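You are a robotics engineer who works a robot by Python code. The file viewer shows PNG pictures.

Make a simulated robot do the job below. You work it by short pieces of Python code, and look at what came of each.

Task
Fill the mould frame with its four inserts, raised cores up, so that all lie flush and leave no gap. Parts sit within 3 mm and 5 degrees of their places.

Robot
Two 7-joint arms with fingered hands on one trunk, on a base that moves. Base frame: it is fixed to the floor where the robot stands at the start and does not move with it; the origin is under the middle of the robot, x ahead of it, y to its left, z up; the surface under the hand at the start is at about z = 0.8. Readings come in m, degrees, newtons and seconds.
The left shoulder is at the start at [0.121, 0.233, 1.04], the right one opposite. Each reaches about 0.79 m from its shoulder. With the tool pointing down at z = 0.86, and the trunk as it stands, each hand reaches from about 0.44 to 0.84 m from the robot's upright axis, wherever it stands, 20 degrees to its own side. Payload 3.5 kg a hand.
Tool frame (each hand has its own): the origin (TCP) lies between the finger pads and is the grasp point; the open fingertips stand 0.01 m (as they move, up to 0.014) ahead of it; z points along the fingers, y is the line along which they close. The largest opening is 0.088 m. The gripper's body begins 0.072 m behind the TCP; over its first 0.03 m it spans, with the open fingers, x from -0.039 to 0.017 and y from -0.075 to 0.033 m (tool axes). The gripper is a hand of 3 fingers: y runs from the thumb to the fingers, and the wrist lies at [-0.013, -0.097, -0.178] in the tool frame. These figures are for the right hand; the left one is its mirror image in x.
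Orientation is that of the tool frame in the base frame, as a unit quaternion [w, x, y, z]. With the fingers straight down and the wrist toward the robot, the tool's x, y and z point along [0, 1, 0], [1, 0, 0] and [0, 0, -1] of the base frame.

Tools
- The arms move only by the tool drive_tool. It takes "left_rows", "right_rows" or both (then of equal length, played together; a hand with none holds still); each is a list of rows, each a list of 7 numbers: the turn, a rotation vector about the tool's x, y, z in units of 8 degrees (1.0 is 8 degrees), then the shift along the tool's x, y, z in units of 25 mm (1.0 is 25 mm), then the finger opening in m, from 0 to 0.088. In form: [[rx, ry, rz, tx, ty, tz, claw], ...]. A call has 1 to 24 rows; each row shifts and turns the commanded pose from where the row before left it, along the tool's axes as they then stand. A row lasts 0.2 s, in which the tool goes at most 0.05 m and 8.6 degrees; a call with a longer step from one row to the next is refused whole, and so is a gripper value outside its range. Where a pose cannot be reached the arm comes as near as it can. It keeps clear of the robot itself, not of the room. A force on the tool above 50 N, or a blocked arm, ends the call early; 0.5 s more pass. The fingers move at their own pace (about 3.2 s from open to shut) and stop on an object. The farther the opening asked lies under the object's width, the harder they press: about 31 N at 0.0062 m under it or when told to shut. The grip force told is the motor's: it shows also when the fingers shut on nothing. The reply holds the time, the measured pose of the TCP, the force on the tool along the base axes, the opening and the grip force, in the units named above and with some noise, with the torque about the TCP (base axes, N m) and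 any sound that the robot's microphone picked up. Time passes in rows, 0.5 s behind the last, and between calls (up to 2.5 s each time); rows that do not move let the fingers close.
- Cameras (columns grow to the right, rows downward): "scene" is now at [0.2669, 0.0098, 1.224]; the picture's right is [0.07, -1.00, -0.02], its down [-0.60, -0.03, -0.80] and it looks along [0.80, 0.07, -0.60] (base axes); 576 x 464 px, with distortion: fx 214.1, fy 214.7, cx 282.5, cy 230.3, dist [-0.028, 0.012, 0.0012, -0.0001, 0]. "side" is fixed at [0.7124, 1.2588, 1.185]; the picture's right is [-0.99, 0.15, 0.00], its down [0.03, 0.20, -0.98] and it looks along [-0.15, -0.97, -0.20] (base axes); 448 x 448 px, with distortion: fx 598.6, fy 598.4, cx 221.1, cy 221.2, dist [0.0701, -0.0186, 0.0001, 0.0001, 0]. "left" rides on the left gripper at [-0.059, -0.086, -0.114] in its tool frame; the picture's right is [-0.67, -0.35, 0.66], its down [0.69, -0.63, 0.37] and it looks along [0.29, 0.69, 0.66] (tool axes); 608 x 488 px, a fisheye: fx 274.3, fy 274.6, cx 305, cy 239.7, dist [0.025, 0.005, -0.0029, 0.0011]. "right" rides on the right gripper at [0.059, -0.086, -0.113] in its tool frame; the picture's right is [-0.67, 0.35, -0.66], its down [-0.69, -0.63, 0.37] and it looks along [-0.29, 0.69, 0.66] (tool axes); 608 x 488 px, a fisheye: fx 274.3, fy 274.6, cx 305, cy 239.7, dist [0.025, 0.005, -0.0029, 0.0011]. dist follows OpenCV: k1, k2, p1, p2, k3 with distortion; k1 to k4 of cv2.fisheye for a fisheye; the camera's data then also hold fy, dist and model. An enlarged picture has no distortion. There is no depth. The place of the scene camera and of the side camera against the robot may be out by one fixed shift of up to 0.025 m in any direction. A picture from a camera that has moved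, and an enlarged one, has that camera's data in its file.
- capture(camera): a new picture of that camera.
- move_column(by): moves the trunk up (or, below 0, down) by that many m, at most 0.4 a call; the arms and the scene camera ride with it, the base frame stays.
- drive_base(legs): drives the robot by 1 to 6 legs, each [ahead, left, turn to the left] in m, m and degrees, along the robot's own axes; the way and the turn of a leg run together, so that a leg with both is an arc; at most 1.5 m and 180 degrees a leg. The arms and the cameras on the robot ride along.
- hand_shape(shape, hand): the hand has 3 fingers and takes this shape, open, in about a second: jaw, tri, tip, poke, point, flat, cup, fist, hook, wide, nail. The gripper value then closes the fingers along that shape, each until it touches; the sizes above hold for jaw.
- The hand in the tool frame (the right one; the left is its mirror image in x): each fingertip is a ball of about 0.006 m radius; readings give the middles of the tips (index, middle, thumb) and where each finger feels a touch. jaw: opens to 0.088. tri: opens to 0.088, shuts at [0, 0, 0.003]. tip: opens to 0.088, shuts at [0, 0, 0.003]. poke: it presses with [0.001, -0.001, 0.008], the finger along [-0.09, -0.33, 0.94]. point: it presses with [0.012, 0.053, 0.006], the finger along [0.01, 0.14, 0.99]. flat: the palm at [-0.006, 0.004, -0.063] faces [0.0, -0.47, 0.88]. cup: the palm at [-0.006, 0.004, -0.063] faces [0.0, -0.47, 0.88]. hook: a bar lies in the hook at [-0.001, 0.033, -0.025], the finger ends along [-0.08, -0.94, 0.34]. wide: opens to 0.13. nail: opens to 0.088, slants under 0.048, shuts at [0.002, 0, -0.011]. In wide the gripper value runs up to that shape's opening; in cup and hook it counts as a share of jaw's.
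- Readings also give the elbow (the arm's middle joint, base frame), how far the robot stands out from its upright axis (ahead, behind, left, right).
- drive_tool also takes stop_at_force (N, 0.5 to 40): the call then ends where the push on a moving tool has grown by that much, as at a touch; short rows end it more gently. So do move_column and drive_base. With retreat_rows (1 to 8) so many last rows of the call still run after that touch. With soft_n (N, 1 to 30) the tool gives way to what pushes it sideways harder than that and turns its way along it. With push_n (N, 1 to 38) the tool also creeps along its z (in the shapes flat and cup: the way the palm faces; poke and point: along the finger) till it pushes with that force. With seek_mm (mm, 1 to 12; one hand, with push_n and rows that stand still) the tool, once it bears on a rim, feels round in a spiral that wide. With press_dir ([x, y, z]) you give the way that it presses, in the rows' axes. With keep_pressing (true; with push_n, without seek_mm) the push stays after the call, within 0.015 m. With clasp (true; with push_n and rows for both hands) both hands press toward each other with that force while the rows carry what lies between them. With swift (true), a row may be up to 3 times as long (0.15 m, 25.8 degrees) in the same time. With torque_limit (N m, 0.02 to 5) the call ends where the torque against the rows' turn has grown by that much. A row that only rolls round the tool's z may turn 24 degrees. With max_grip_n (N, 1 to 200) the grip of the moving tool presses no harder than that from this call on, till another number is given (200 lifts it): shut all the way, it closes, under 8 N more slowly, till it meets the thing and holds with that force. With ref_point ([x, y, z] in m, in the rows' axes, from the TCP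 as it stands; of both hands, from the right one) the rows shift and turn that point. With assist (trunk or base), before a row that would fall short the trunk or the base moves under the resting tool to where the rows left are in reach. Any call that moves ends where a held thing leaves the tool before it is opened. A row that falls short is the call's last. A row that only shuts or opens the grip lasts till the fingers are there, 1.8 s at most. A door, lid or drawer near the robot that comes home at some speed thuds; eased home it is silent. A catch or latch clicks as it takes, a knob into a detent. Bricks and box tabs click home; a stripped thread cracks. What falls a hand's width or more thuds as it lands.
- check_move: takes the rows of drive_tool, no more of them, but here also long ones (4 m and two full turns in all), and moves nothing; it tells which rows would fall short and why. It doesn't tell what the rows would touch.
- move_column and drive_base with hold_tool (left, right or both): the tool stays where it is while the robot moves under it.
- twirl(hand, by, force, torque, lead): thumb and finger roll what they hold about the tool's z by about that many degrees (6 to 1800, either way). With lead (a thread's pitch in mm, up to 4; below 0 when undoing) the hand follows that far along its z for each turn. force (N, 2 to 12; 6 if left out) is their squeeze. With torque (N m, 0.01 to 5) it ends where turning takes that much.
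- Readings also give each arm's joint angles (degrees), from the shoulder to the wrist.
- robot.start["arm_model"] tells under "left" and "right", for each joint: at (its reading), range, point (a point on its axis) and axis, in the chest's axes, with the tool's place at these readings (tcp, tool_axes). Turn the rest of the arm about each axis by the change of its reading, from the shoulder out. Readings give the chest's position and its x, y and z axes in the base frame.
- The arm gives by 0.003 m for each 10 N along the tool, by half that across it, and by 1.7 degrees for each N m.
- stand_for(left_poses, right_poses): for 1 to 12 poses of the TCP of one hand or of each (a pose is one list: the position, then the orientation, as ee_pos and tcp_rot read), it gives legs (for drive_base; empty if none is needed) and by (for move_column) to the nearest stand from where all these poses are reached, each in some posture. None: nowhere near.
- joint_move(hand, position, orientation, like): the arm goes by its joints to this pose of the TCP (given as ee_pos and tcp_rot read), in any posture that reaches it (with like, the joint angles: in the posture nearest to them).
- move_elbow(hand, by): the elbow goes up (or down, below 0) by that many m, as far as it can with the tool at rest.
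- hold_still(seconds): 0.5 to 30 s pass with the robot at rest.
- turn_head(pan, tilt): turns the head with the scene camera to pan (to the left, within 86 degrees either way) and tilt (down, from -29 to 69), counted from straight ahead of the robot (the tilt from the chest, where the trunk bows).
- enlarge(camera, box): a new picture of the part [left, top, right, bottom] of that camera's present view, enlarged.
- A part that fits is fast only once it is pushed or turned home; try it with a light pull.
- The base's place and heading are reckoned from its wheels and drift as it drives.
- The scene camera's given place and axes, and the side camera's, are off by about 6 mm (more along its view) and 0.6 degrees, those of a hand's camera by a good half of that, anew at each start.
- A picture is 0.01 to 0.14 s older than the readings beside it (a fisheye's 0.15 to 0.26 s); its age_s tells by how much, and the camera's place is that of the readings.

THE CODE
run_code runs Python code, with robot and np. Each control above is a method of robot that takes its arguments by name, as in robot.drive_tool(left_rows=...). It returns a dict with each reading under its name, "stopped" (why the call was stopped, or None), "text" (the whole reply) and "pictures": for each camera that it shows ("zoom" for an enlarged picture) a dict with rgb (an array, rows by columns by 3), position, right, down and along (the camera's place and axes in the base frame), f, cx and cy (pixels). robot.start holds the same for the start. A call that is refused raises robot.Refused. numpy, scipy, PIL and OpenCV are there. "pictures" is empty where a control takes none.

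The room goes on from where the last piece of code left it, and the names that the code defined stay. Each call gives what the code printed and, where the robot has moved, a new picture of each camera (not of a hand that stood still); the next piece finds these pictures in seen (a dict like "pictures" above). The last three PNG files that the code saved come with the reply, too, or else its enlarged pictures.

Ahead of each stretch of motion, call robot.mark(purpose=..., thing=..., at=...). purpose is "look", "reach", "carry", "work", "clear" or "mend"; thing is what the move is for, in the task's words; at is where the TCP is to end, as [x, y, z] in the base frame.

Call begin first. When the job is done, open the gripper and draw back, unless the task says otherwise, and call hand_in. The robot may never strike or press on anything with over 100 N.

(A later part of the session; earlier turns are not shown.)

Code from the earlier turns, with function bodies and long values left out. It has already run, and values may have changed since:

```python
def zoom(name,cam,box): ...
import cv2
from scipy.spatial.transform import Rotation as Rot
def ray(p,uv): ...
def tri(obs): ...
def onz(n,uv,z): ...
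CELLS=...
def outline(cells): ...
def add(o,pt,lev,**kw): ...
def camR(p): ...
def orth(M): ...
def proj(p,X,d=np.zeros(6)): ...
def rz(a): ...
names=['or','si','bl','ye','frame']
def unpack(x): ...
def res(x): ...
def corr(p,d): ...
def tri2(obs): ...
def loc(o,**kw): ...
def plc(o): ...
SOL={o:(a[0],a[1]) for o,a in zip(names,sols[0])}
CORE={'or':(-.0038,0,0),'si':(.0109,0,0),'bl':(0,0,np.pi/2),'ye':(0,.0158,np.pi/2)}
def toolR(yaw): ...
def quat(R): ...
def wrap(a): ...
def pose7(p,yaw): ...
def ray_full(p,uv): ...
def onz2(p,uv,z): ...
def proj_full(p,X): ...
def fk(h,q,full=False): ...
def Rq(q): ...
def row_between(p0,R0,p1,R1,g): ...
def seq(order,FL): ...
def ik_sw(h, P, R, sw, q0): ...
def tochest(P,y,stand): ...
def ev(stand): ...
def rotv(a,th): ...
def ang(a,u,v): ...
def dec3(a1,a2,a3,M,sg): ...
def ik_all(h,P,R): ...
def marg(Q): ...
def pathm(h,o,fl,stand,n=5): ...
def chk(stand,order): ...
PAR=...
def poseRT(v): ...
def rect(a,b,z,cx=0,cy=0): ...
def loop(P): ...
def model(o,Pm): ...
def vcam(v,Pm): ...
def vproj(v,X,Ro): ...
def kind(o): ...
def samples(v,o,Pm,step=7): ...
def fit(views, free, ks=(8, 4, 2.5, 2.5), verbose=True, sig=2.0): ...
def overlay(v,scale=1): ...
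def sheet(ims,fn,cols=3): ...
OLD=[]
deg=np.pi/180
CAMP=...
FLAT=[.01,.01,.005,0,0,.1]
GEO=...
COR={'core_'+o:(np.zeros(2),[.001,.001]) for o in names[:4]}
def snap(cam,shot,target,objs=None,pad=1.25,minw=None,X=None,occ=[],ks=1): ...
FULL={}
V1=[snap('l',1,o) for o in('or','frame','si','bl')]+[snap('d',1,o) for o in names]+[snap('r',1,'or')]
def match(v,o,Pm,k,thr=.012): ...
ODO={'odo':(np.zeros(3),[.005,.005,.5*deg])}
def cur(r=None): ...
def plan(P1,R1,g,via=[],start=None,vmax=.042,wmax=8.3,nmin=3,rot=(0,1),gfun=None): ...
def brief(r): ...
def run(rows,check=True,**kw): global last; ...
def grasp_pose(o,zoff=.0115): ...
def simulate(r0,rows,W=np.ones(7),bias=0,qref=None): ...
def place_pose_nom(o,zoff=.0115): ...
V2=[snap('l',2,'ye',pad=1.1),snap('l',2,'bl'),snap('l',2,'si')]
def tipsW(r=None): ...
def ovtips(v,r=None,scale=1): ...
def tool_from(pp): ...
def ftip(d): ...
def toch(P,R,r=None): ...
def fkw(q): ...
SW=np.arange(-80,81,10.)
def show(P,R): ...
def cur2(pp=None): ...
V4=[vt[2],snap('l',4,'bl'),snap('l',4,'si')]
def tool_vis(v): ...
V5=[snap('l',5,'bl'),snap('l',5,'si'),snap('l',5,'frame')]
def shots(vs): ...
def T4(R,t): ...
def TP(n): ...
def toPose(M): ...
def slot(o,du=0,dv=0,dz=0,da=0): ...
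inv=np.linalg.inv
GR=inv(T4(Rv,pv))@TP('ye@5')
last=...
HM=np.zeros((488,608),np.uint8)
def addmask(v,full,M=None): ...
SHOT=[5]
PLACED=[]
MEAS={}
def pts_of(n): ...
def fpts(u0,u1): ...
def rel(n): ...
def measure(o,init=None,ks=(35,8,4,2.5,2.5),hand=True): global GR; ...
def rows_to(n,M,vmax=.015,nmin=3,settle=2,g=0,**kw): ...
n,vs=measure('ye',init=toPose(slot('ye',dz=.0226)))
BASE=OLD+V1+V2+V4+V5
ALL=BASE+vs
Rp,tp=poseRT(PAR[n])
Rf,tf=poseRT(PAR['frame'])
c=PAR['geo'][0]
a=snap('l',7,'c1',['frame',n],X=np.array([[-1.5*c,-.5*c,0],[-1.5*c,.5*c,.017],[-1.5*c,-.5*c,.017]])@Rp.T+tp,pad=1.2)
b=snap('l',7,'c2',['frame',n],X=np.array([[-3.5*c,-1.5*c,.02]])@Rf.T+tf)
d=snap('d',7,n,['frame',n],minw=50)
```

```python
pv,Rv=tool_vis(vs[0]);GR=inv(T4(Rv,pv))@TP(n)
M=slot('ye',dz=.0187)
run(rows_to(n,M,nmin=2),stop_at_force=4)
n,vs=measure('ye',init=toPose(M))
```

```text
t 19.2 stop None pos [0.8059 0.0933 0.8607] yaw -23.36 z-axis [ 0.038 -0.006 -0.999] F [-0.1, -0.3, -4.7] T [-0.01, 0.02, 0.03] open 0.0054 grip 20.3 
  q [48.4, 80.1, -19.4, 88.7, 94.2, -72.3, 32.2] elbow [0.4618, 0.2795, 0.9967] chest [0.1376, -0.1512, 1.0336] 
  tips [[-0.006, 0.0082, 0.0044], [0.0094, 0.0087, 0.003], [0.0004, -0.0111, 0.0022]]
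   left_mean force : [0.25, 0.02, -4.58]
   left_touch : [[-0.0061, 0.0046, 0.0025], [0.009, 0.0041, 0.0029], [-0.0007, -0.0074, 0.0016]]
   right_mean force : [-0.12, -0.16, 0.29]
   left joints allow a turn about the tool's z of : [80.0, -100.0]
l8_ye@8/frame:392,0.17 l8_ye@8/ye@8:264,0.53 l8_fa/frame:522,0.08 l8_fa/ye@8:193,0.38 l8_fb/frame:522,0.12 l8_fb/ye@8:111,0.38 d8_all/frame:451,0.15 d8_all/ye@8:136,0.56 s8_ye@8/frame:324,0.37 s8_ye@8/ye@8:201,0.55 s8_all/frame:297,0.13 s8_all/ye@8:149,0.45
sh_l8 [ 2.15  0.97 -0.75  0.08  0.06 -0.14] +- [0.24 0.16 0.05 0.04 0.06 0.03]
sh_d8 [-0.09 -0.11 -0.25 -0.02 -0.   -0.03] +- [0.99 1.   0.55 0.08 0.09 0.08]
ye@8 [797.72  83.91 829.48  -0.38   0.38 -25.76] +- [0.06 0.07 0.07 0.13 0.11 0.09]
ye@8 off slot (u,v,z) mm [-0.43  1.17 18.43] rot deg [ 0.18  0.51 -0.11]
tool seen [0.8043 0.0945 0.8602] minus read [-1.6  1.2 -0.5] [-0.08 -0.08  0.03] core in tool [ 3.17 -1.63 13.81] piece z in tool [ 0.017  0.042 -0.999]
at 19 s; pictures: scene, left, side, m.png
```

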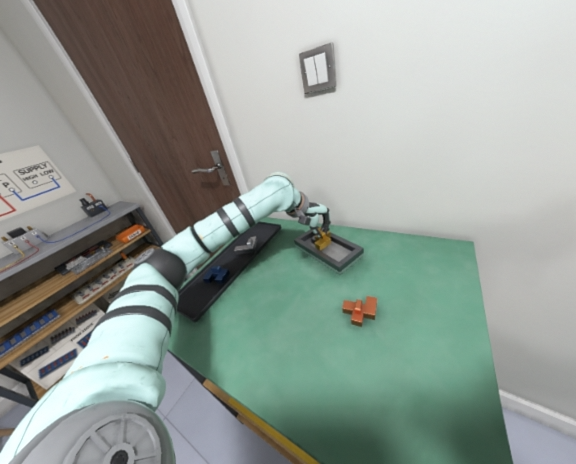

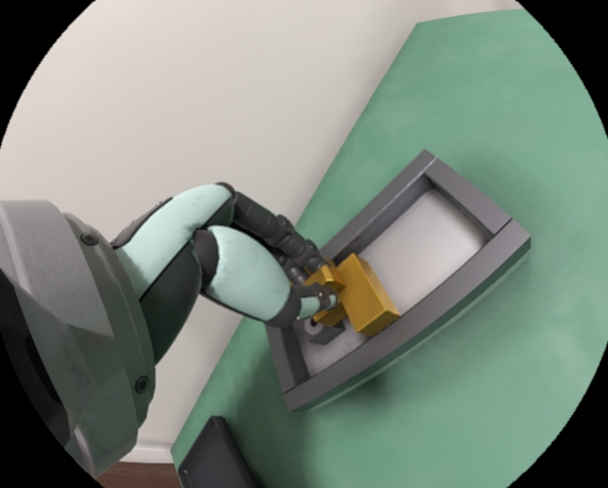

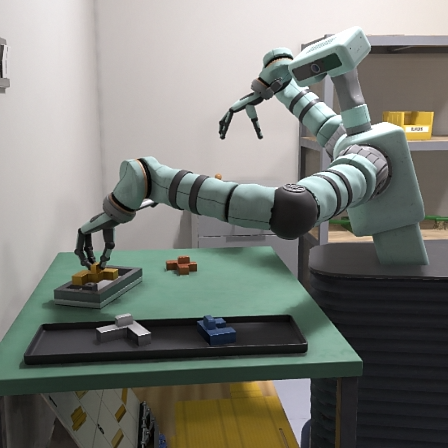

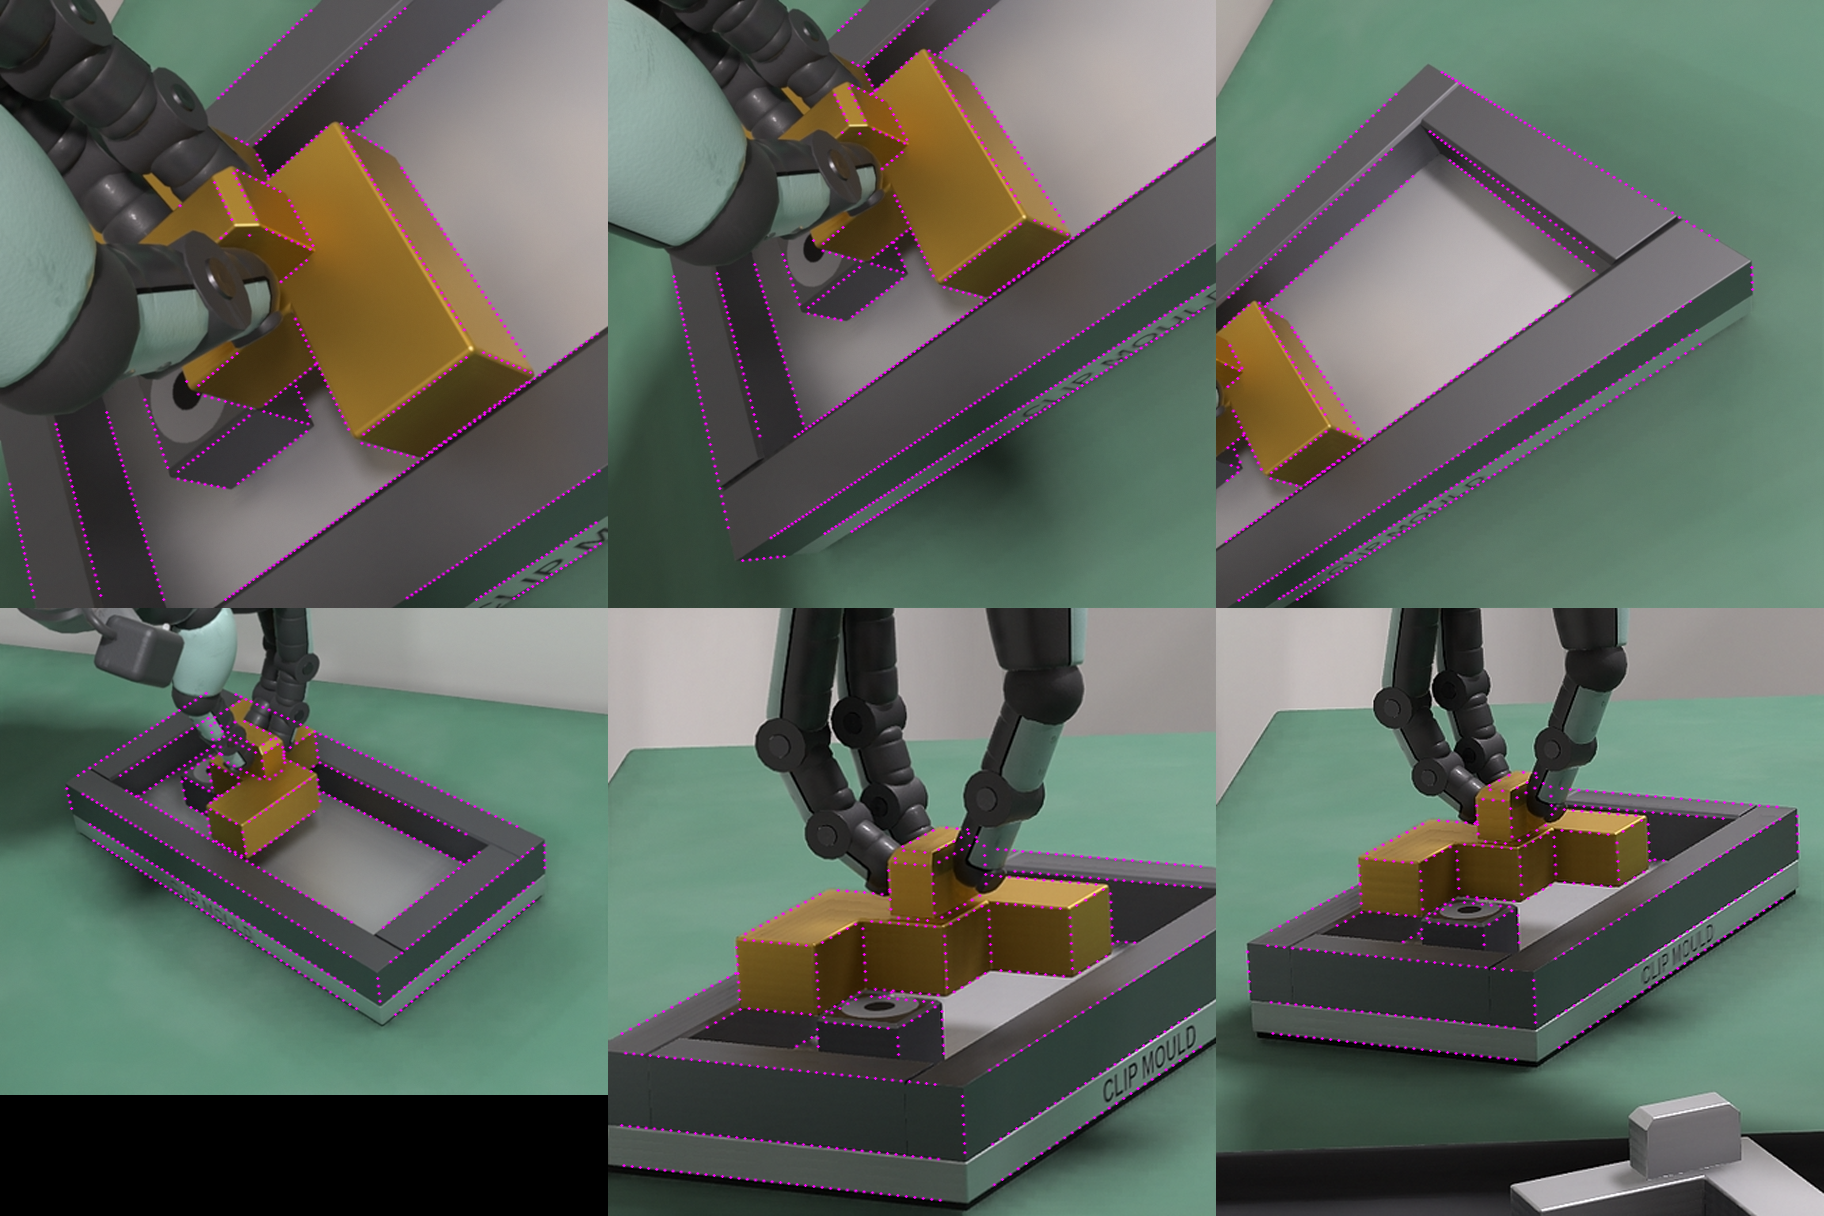

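```python
def split(k):
    n_,vs_,r_=MEAS[k];keep=PAR[n_].copy();o=kind(n_)
    for cams in('l','ds','d','s','lds'):
        sub=[v for v in vs_ if v['cam'] in cams];PAR[n_]=keep.copy()
        fit(sub,{**shots(sub),n_:(None,[.002]*3+[.02]*3)},ks=(6,4,2.5,2.5),verbose=False);print(cams,end=' ');rel(n_)
        if 'l' in cams:
            pv,Rv=tool_vis(vs_[0]);g_=inv(T4(Rv,pv))@TP(n_);print('     tool',pv,'core in tool',((g_@[*(np.array(CORE[o][:2])+PAR['core_'+o]),.017,1])[:3]*1000).round(2),g_[:3,2].round(3),g_[:3,0].round(3))
split(7);split(8)
```

```text
l ye@7 off slot (u,v,z) mm [ 1.26 -2.35 22.17] rot deg [-0.17  0.32  0.67]
     tool [0.8077 0.0944 0.8643] core in tool [ 3.37 -1.33 14.26] [ 0.017  0.041 -0.999] [-0.045  0.998  0.04 ]
ds ye@7 off slot (u,v,z) mm [ 1.19 -1.2  23.31] rot deg [-0.06  0.4   0.6 ]
d ye@7 off slot (u,v,z) mm [ 1.46 -1.37 23.25] rot deg [ 0.11 -0.01  0.5 ]
s ye@7 off slot (u,v,z) mm [ 1.13 -1.26 23.28] rot deg [-0.15  0.42  0.72]
lds ye@7 off slot (u,v,z) mm [ 1.1  -1.67 23.1 ] rot deg [ 0.09 -0.    1.07]
     tool [0.8077 0.0944 0.8643] core in tool [ 3.1  -1.88 13.3 ] [ 0.01   0.045 -0.999] [-0.038  0.998  0.045]
l ye@8 off slot (u,v,z) mm [-0.35  0.8  17.81] rot deg [ 0.07  0.81 -0.19]
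     tool [0.8043 0.0945 0.8602] core in tool [ 3.36 -1.3  14.42] [ 0.023  0.041 -0.999] [-0.044  0.998  0.04 ]
ds ye@8 off slot (u,v,z) mm [-0.52  0.98 18.46] rot deg [ 0.17  0.62 -0.18]
d ye@8 off slot (u,v,z) mm [-0.57  1.09 18.71] rot deg [ 0.37  0.12 -0.32]
s ye@8 off slot (u,v,z) mm [ 0.07  1.3  18.65] rot deg [ 0.07  0.67 -0.08]
lds ye@8 off slot (u,v,z) mm [-0.46  1.16 18.43] rot deg [ 0.17  0.58 -0.21]
     tool [0.8043 0.0945 0.8602] core in tool [ 3.17 -1.62 13.81] [ 0.018  0.042 -0.999] [-0.044  0.998  0.042]
at 19 s; pictures: none, as the robot has not moved
```

```python
def rows_seq(n,Ms,g=0):
    T0=TP(n)@inv(GR);rows=[]
    for M in Ms:
        T1=M@inv(GR);rows.append(row_between(T0[:3,3],T0[:3,:3],T1[:3,3],T1[:3,:3],g));T0=T1
    return rows
Ms=[slot('ye',du=-.0001,dv=.0001,dz=z/1000) for z in(18,17,15.5,13.5,11,8,5,2.5,.8,-.2,-.2)]
run(rows_seq(n,Ms),stop_at_force=7)
r0=MEAS[8][2];init=PAR[n].copy();init[:3]+=cur()[0]-cur(r0)[0]
n,vs=measure('ye',init=init)
```

```text
t 21.6 stop None pos [0.8067 0.0926 0.8419] yaw -23.28 z-axis [ 0.049 -0.001 -0.999] F [-0.5, 0.2, -0.7] T [-0.02, 0.01, 0.04] open 0.0054 grip 20.0 
  q [46.6, 78.8, -19.7, 88.7, 91.1, -69.6, 31.6] elbow [0.4594, 0.28, 0.9851] chest [0.1359, -0.1516, 1.0337] 
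  tips [[-0.006, 0.0082, 0.0044], [0.0094, 0.0087, 0.003], [0.0004, -0.0111, 0.0022]]
   left_touch : [[-0.0056, 0.0049, 0.0032], [0.0094, 0.0049, 0.003], [-0.0006, -0.0071, 0.0023]]
   left joints allow a turn about the tool's z of : [80.0, -100.0]
l9_ye@9/frame:394,0.18 l9_ye@9/ye@9:216,0.78 l9_fa/frame:529,0.07 l9_fa/ye@9:154,0.52 l9_fb/frame:528,0.14 l9_fb/ye@9:105,0.34 d9_all/frame:475,0.16 d9_all/ye@9:115,0.38 s9_ye@9/frame:361,0.36 s9_ye@9/ye@9:132,0.46 s9_all/frame:320,0.16 s9_all/ye@9:99,0.45
sh_l9 [ 0.94  1.4  -1.75  0.04 -0.01 -0.15] +- [0.23 0.15 0.05 0.04 0.07 0.03]
sh_d9 [-0.11 -0.26 -0.34 -0.03 -0.   -0.01] +- [0.99 1.02 0.57 0.08 0.09 0.08]
ye@9 [798.72  83.64 811.42  -0.18   0.1  -25.69] +- [0.08 0.07 0.08 0.15 0.13 0.11]
ye@9 off slot (u,v,z) mm [-0.23  0.17  0.48] rot deg [ 0.01  0.2  -0.05]
tool seen [0.8051 0.0942 0.842 ] minus read [-1.6  1.6  0.1] [-0.07 -0.04 -0.06] core in tool [ 3.12 -1.63 13.6 ] piece z in tool [ 0.021  0.047 -0.999]
at 22 s; pictures: scene, left, side, m.png
```

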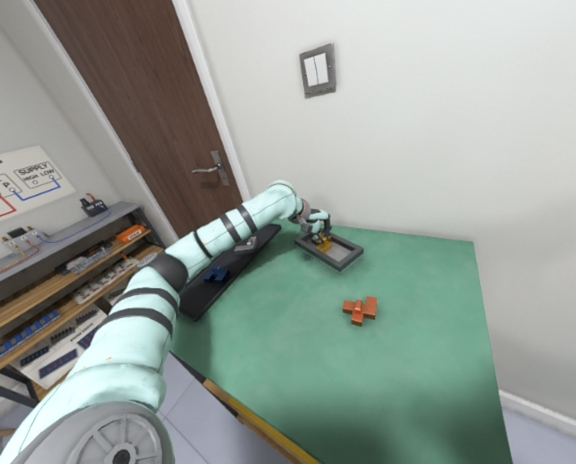

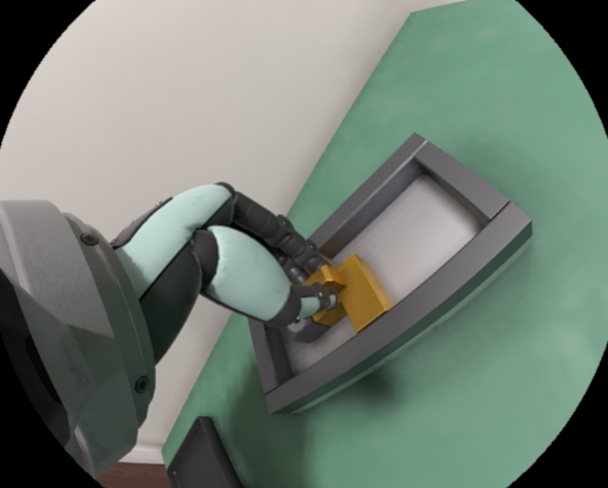

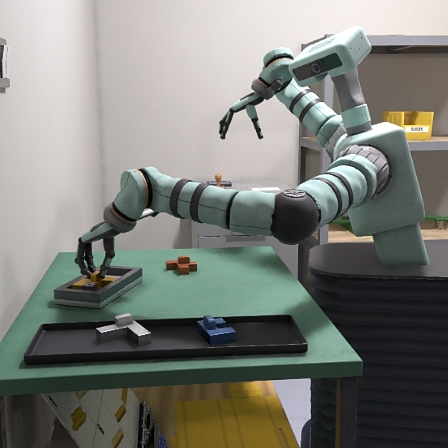

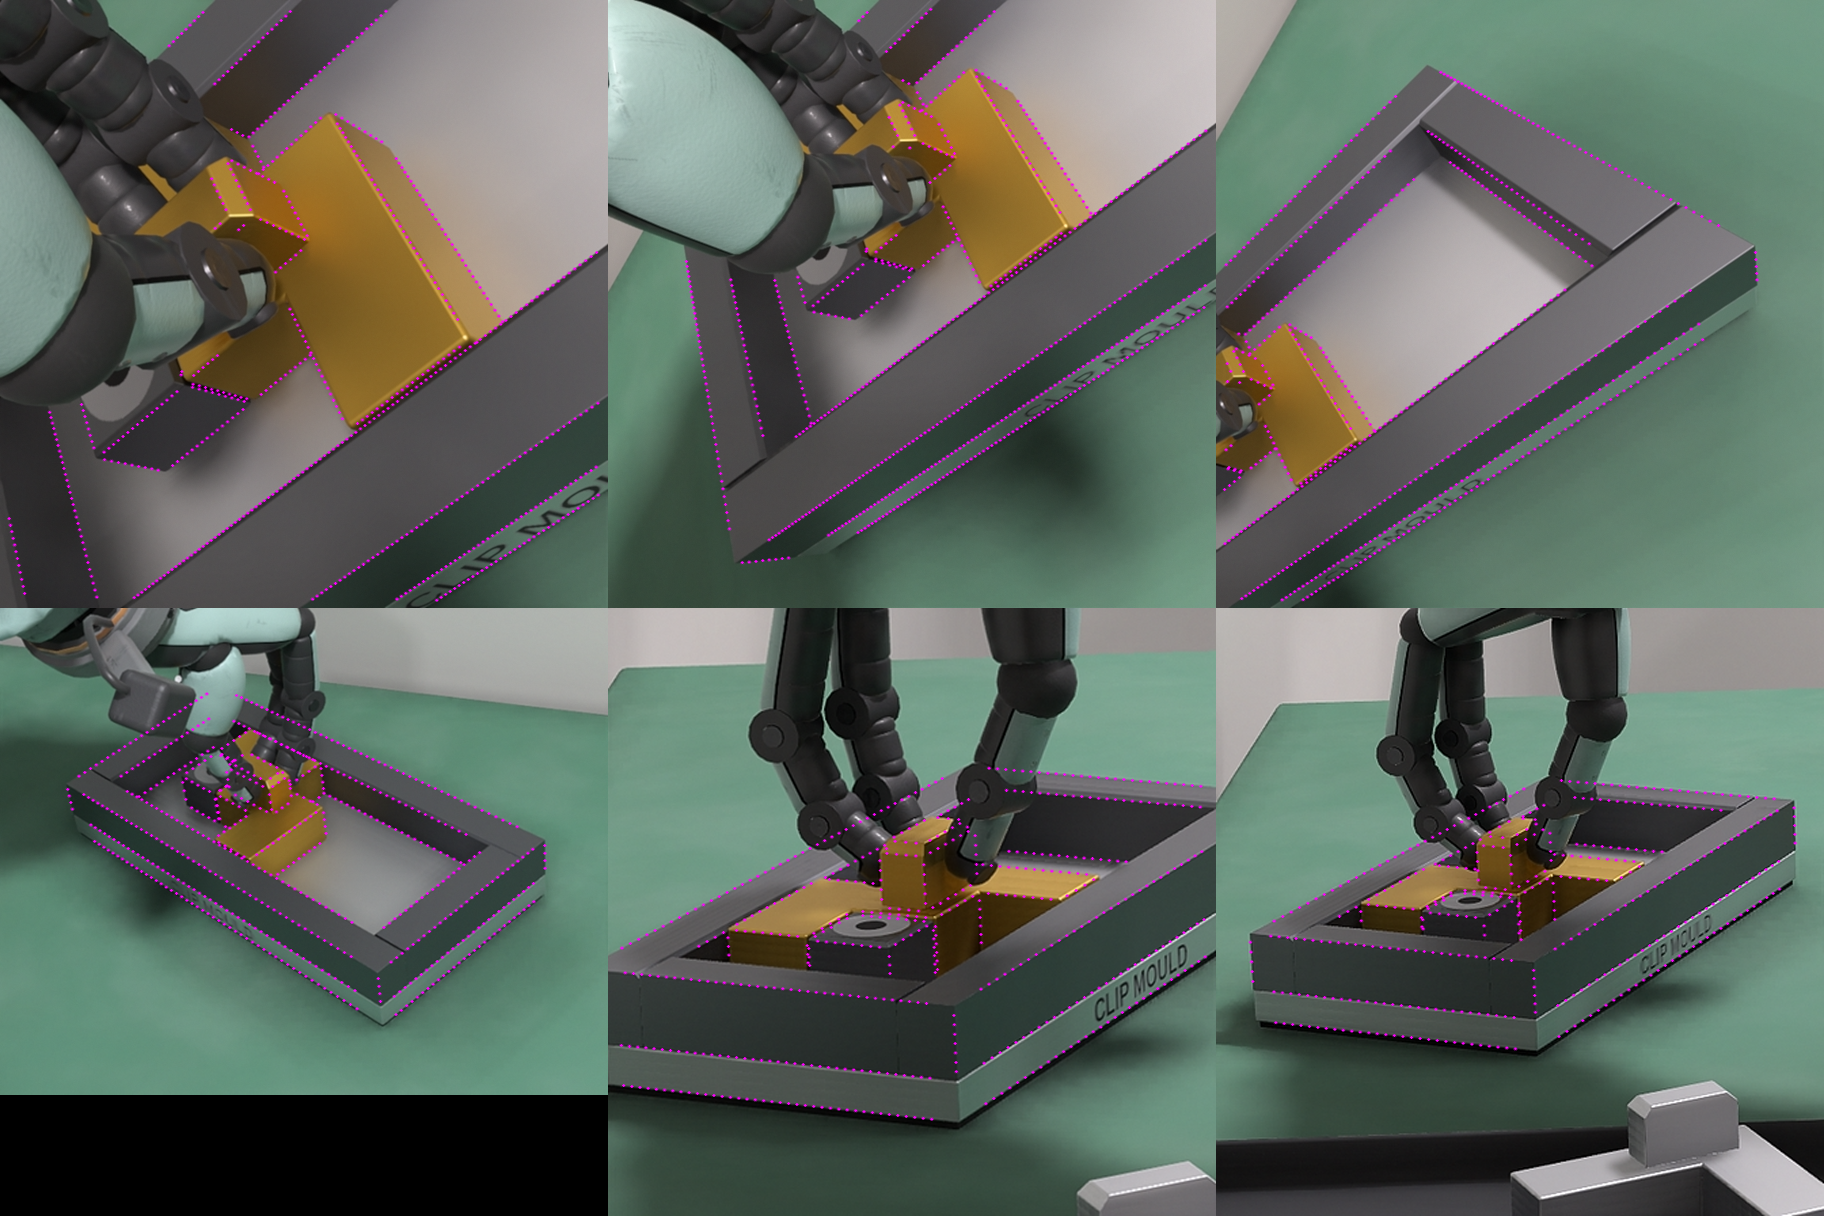

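```python
p,R=cur()
robot.mark(purpose='clear',thing='yellow insert',at=list(map(float,p+[0,0,.06])))
run([[0,0,0,0,0,0,.028]]+plan(p+[0,.005,.06],toolR(-18*deg),.028,via=[p+[0,0,.04]],vmax=.025,rot=(.5,1)))
PAR['ye']=PAR[n].copy();PAR['ye'][3:5]=0;PLACED.append('ye')
def grasp2(o):
    P,R=grasp_pose(o,.0128);R=rz(.5*deg)@R;return P-R@[.0015,-.0014,0],R
def ik_ex(P,R,sw):
    Q=ik_all('left',*toch(P,R))[0,0];q=Q[np.argmin(abs(SW-sw))];return ik_sw('left',*toch(P,R),sw,q)[0]
def preview(qb):
    qa=np.array(last['left_joint angles']);print(qb.round(0))
    for s_ in np.linspace(0,1,7):
        a,b,pts=fkw(qa+(qb-qa)*s_);print('   ',a.round(3),'tilt',np.degrees(np.arccos(min(1,-b[2,2]))).round(0),'elbow',pts[3].round(2))
P,R=grasp2('si');print(P)
for sw in(20,30): preview(ik_ex(P+[0,0,.06],R,sw))
rows=plan(P+[0,0,.04],R,.028,via=[P+[0,-.02,.1]]);print(len(rows),robot.check_move(left_rows=rows)['text'])
for b in(0,.05):
    for q,e in simulate(last,rows,bias=b)[::3]: print(q.round(0),e.round(3))
```

```text
t 24.3 stop None pos [0.8064 0.0983 0.9027] yaw -17.98 z-axis [ 0.001 -0.002 -1.   ] F [0.2, 0.4, 0.9] T [-0.01, 0.01, -0.02] open 0.0263 grip 0.1 
  q [55.8, 82.2, -21.9, 87.3, 98.0, -81.3, 40.7] elbow [0.4697, 0.2738, 1.0153] chest [0.1361, -0.1518, 1.0336] 
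  tips [[-0.0049, 0.0197, 0.0035], [0.0089, 0.0204, 0.004], [0.0, -0.0195, 0.0023]]
   left joints allow a turn about the tool's z of : [80.0, -100.0]
[0.7514 0.331  0.8333]
[  98.   86.  -92.   55.  123. -128.  164.]
    [0.803 0.098 0.907] tilt 0.0 elbow [0.47 0.27 1.02]
    [0.797 0.117 0.88 ] tilt 11.0 elbow [0.48 0.27 1.03]
    [0.792 0.144 0.863] tilt 18.0 elbow [0.49 0.26 1.04]
    [0.786 0.181 0.855] tilt 20.0 elbow [0.49 0.25 1.05]
    [0.779 0.225 0.857] tilt 18.0 elbow [0.49 0.25 1.07]
    [0.768 0.276 0.87 ] tilt 11.0 elbow [0.49 0.25 1.08]
    [0.751 0.331 0.893] tilt 0.0 elbow [0.49 0.24 1.09]
[ 108.   85. -110.   55.  127. -121.  161.]
    [0.803 0.098 0.907] tilt 0.0 elbow [0.47 0.27 1.02]
    [0.797 0.109 0.875] tilt 12.0 elbow [0.48 0.26 1.03]
    [0.791 0.133 0.854] tilt 19.0 elbow [0.49 0.25 1.04]
    [0.786 0.168 0.845] tilt 21.0 elbow [0.49 0.25 1.06]
    [0.779 0.215 0.848] tilt 19.0 elbow [0.5  0.24 1.08]
    [0.769 0.271 0.864] tilt 11.0 elbow [0.5  0.24 1.09]
    [0.751 0.331 0.893] tilt 0.0 elbow [0.49 0.24 1.11]
18 every row is in reach
left fingertips at the last pose, as now bent (base frame): [[0.748, 0.352, 0.87], [0.735, 0.346, 0.87], [0.759, 0.313, 0.871]]
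[ 55.  83. -22.  88.  97. -81.  45.] [0.466 0.278 1.019]
[ 54.  90. -25.  94.  92. -86.  72.] [0.449 0.293 1.043]
[ 55.  93. -29.  94.  92. -99.  99.] [0.442 0.296 1.059]
[  59.   94.  -34.   91.   97. -115.  124.] [0.445 0.294 1.063]
[  64.   92.  -40.   82.  106. -131.  148.] [0.454 0.287 1.062]
[  69.   89.  -48.   68.  115. -142.  169.] [0.47  0.274 1.054]
[ 55.  83. -22.  88.  97. -81.  45.] [0.466 0.278 1.019]
[ 54.  90. -25.  94.  92. -86.  72.] [0.449 0.293 1.044]
[ 55.  93. -29.  94.  92. -99.  99.] [0.442 0.296 1.058]
[  59.   94.  -34.   91.   97. -115.  124.] [0.445 0.294 1.062]
[  65.   92.  -41.   82.  106. -130.  148.] [0.454 0.287 1.063]
[  72.   89.  -52.   68.  116. -140.  168.] [0.47  0.273 1.06 ]
at 24 s; pictures: scene, left, side
```

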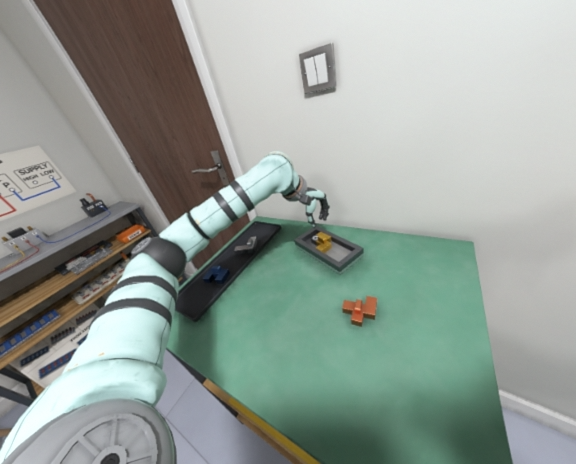

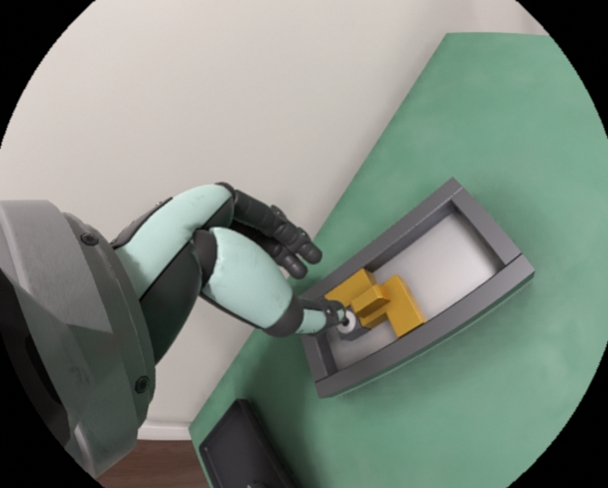

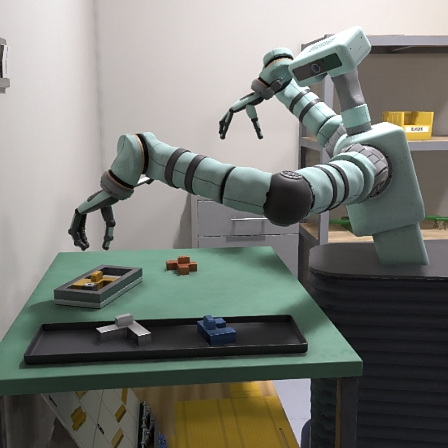

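```python
HM2=np.zeros((488,608),np.uint8)
cv2.fillPoly(HM2,[np.array([(0,195),(120,215),(165,195),(225,180),(275,198),(305,225),(326,250),(322,266),(306,280),(295,280),(300,298),(335,298),(350,315),(340,335),(305,342),(275,344),(215,310),(160,365),(100,488),(0,488)])],1)
def survey(hand=True,frame=False):
    SHOT[0]+=1;k=SHOT[0];objs=['frame']+PLACED;vs=[]
    if hand:
        vs+=[snap('l',k,o,objs,pad=1.15) for o in PLACED]+[snap('l',k,'fa',objs,X=fpts(0,.092),pad=1.),snap('l',k,'fb',objs,X=fpts(-.092,0),pad=1.)]
        for v in vs: addmask(v,FULL['l',k],HM2)
    X=pts_of('frame');vs+=[snap('d',k,'all',objs,X=X,pad=1.02),snap('s',k,'all',objs,X=X,pad=1.1)]
    fit(vs,shots(vs),ks=(35,8,4),verbose=False)
    fr={**shots(vs),**{o:(None,[.001,.001,.0005,.004,.004,.02]) for o in PLACED}}
    if frame: fr['frame']=(None,[.002,.002,0,0,0,.02])
    fit(vs,fr,ks=(4,2.5,2.5))
    for o in PLACED: rel(o)
    sheet([overlay(v,608/v['p']['rgb'].shape[1]) for v in vs],'s.png',3);return vs
VS1=survey()
P,R=grasp2('si')
robot.mark(purpose='reach',thing='silver insert',at=list(map(float,P)))
rows=plan(P+[0,0,.028],R,.030,via=[P+[0,-.02,.1]])
print(robot.check_move(left_rows=rows+[[0,0,0,0,0,1.2,.03]])['text'])
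run(rows+[[0,0,0,0,0,0,.03]]*2)
```

```text
l10_ye/frame:502,0.26 l10_ye/ye:356,0.47 l10_fa/frame:578,0.19 l10_fa/ye:269,0.35 l10_fb/frame:529,0.11 l10_fb/ye:124,0.35 d10_all/frame:478,0.15 d10_all/ye:117,0.21 s10_all/frame:330,0.13 s10_all/ye:104,0.29
sh_l10 [4.15 2.34 0.89 0.3  0.1  0.21] +- [0.32 0.2  0.08 0.04 0.07 0.04]
sh_d10 [-0.   -0.05 -0.2  -0.02 -0.   -0.02] +- [0.55 0.54 0.43 0.05 0.05 0.06]
ye [798.95  83.48 811.34   0.24   0.04 -25.42] +- [0.07 0.05 0.1  0.13 0.11 0.07]
ye off slot (u,v,z) mm [-0.25 -0.02  0.51] rot deg [ 0.14 -0.2   0.23]
every row is in reach
left fingertips at the last pose, as now bent (base frame): [[0.748, 0.352, 0.828], [0.735, 0.346, 0.828], [0.759, 0.313, 0.829]]
t 28.3 stop None pos [0.7515 0.3312 0.8622] yaw 113.65 z-axis [ 0.     0.008 -1.   ] F [0.2, 0.3, 0.6] T [0.05, 0.01, -0.04] open 0.0271 grip 0.2 
  q [73.1, 83.7, -53.9, 57.3, 114.7, -140.7, 172.3] elbow [0.4859, 0.2546, 1.043] chest [0.1372, -0.1515, 1.0325] 
  tips [[-0.0049, 0.0197, 0.0035], [0.0085, 0.021, 0.0038], [0.0, -0.0215, 0.0029]]
   left_mean force : [0.13, 0.08, -0.36]
   right_mean force : [-0.06, 0.31, -0.41]
   left joints allow a turn about the tool's z of : [100.0, 0.0]
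at 28 s; pictures: scene, left, side, s.png
```

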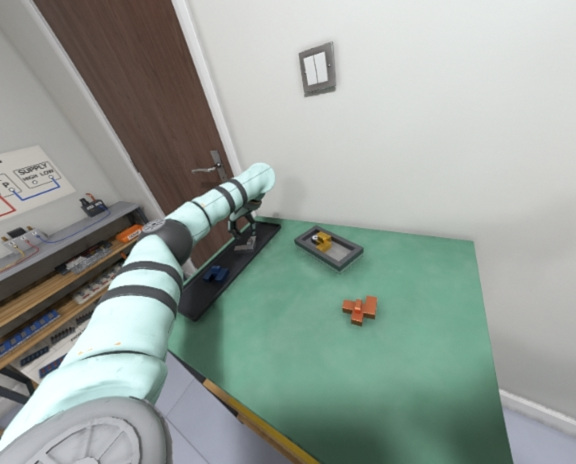

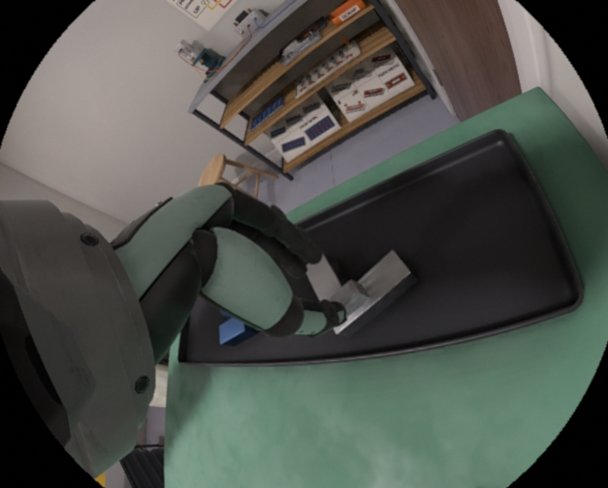

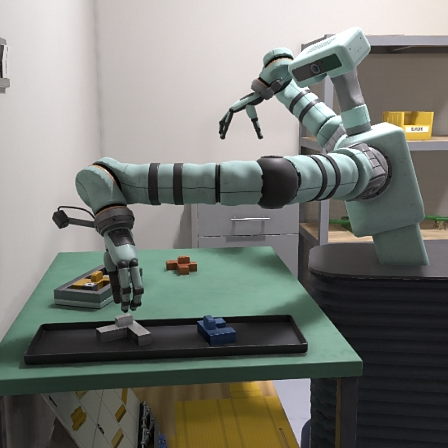

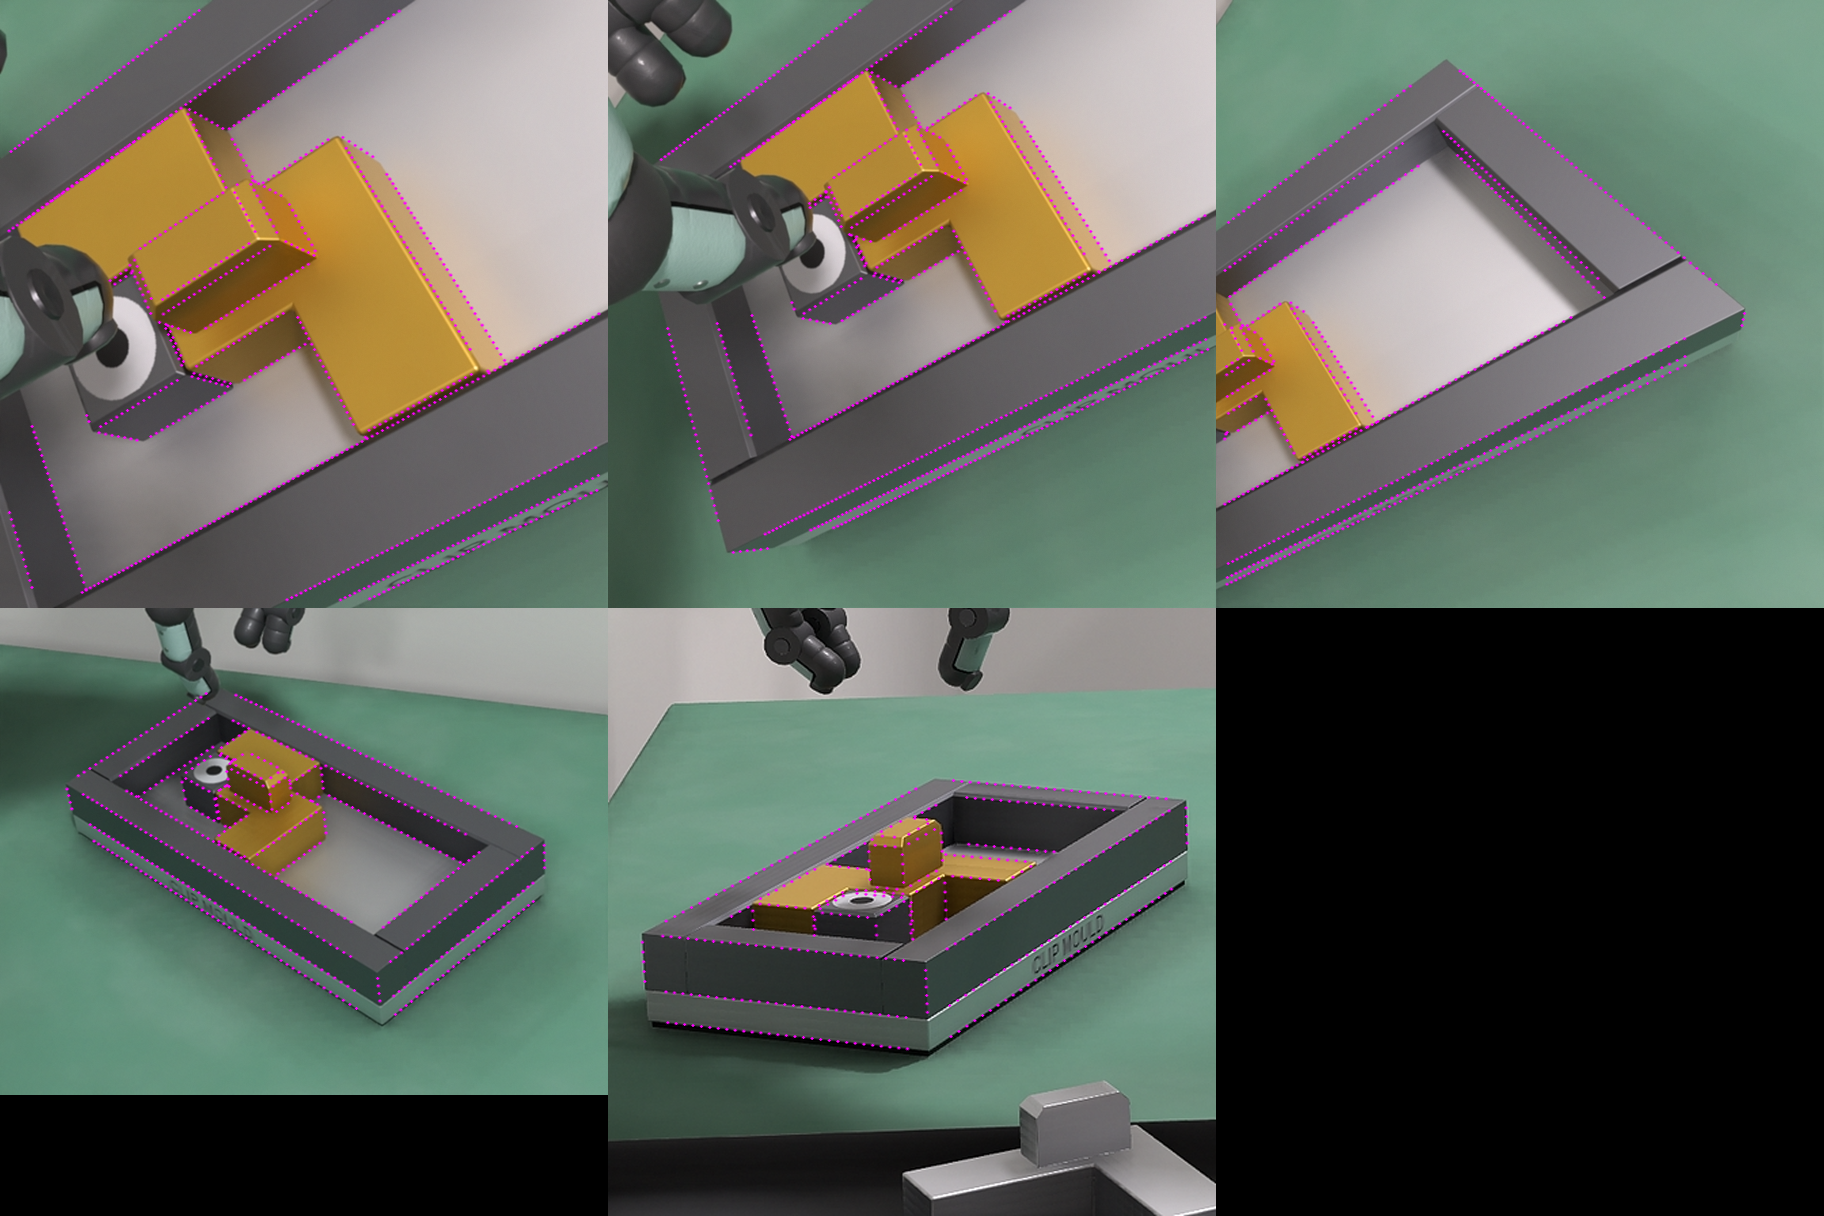

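```python
def look_pick(o):
    SHOT[0]+=1;k=SHOT[0];vl=snap('l',k,o,pad=1.15);addmask(vl,FULL['l',k],HM2)
    X=np.r_[pts_of(o),tipsW()];vd=snap('d',k,o,X=X,pad=1.2,minw=50);vs_=snap('s',k,o,X=X,pad=1.3);vf=snap('d',k,'frame',['frame']+PLACED)
    V=[vl,vd,vs_,vf];fit(V,shots(V),ks=(35,8,4,2.5))
    pv,Rv=tool_vis(vl);p,R=cur();P,Rg=grasp2(o)
    print('seen-read',((pv-p)*1000).round(1),np.degrees(Rot.from_matrix(Rv@R.T).as_rotvec()).round(2),'to go (tool axes)',(Rv.T@(P-pv)*1000).round(1))
    fake=dict(last);fake['left_ee_pos']=pv;fake['left_tcp_rot']=quat(Rv)
    sheet([ovtips(v,fake,608/v['p']['rgb'].shape[1]) for v in V[:3]],'p.png',3);return pv,Rv
pv,Rv=look_pick('si')
```

```text
l11_si/si:333,0.52 d11_si/si:162,0.41 s11_si/si:245,0.53 d11_frame/frame:391,0.12 d11_frame/ye:90,0.22
sh_l11 [ 1.01 -3.24  1.69 -0.15  0.24  0.25] +- [0.47 0.51 0.3  0.15 0.13 0.11]
sh_d11 [-0.05 -0.1   0.12 -0.01  0.01  0.02] +- [0.55 0.54 0.31 0.05 0.05 0.03]
seen-read [ 0.7  2.5 -1.6] [-0.38 -0.08 -0.18] to go (tool axes) [ 1.8 -2.2 27.3]
at 28 s; pictures: p.png
```

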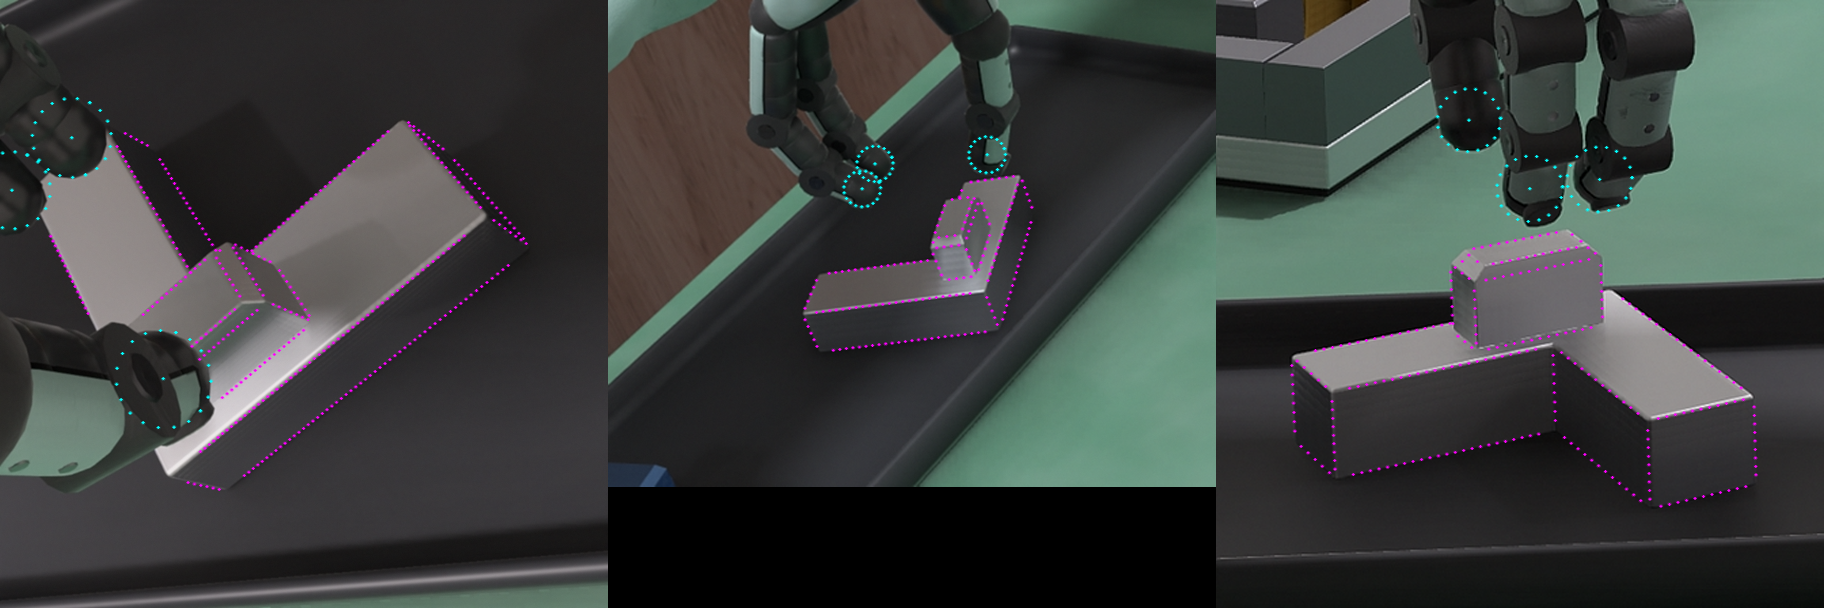

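```python
P,R=grasp2('si');P=P-R@[.0007,0,0]+[0,0,.0002]
r_=run(plan(P,R,.030,start=(pv,Rv),vmax=.012),stop_at_force=5)
if r_ and not r_['stopped']:
    run([[0,0,0,0,0,0,0]]*2,check=False,max_grip_n=22)
    SHOT[0]+=1;vt=[snap(c_,SHOT[0],'si',pad=1.2,minw=50) for c_ in 'lds'];sheet([overlay(v,608/v['p']['rgb'].shape[1]) for v in vt],'p.png',3)
```

```text
t 29.9 stop None pos [0.7526 0.3293 0.8354] yaw 113.54 z-axis [ 0.002  0.002 -1.   ] F [0.3, 0.2, -0.1] T [-0.04, 0.01, -0.01] open 0.0271 grip 0.2 
  q [69.9, 82.4, -53.5, 57.5, 111.8, -135.5, 170.6] elbow [0.4859, 0.2576, 1.032] chest [0.1372, -0.1514, 1.0325] 
  tips [[-0.0049, 0.0197, 0.0035], [0.0085, 0.021, 0.0038], [0.0, -0.0215, 0.0029]]
   left joints allow a turn about the tool's z of : [100.0, 0.0]
t 32.2 stop None pos [0.7513 0.3286 0.8349] yaw 113.54 z-axis [ 0.004  0.003 -1.   ] F [1.2, -0.1, 1.0] T [0.07, 0.0, 0.0] open 0.0026 grip 21.7 
  q [69.8, 82.6, -53.6, 58.0, 112.0, -135.6, 171.0] elbow [0.4854, 0.2569, 1.0318] chest [0.1373, -0.1514, 1.0325] 
  tips [[-0.004, 0.0065, 0.0045], [0.0088, 0.0076, 0.003], [0.0007, -0.0113, 0.0029]]
   left_mean force : [0.16, 0.39, 0.28]
   left_touch : [[-0.0035, 0.004, 0.0038], [0.0094, 0.0043, 0.0025], [-0.0001, -0.0088, 0.003]]
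   right_mean force : [0.05, 0.03, -0.12]
   left joints allow a turn about the tool's z of : [100.0, 0.0]
at 32 s; pictures: scene, left, side, p.png
```

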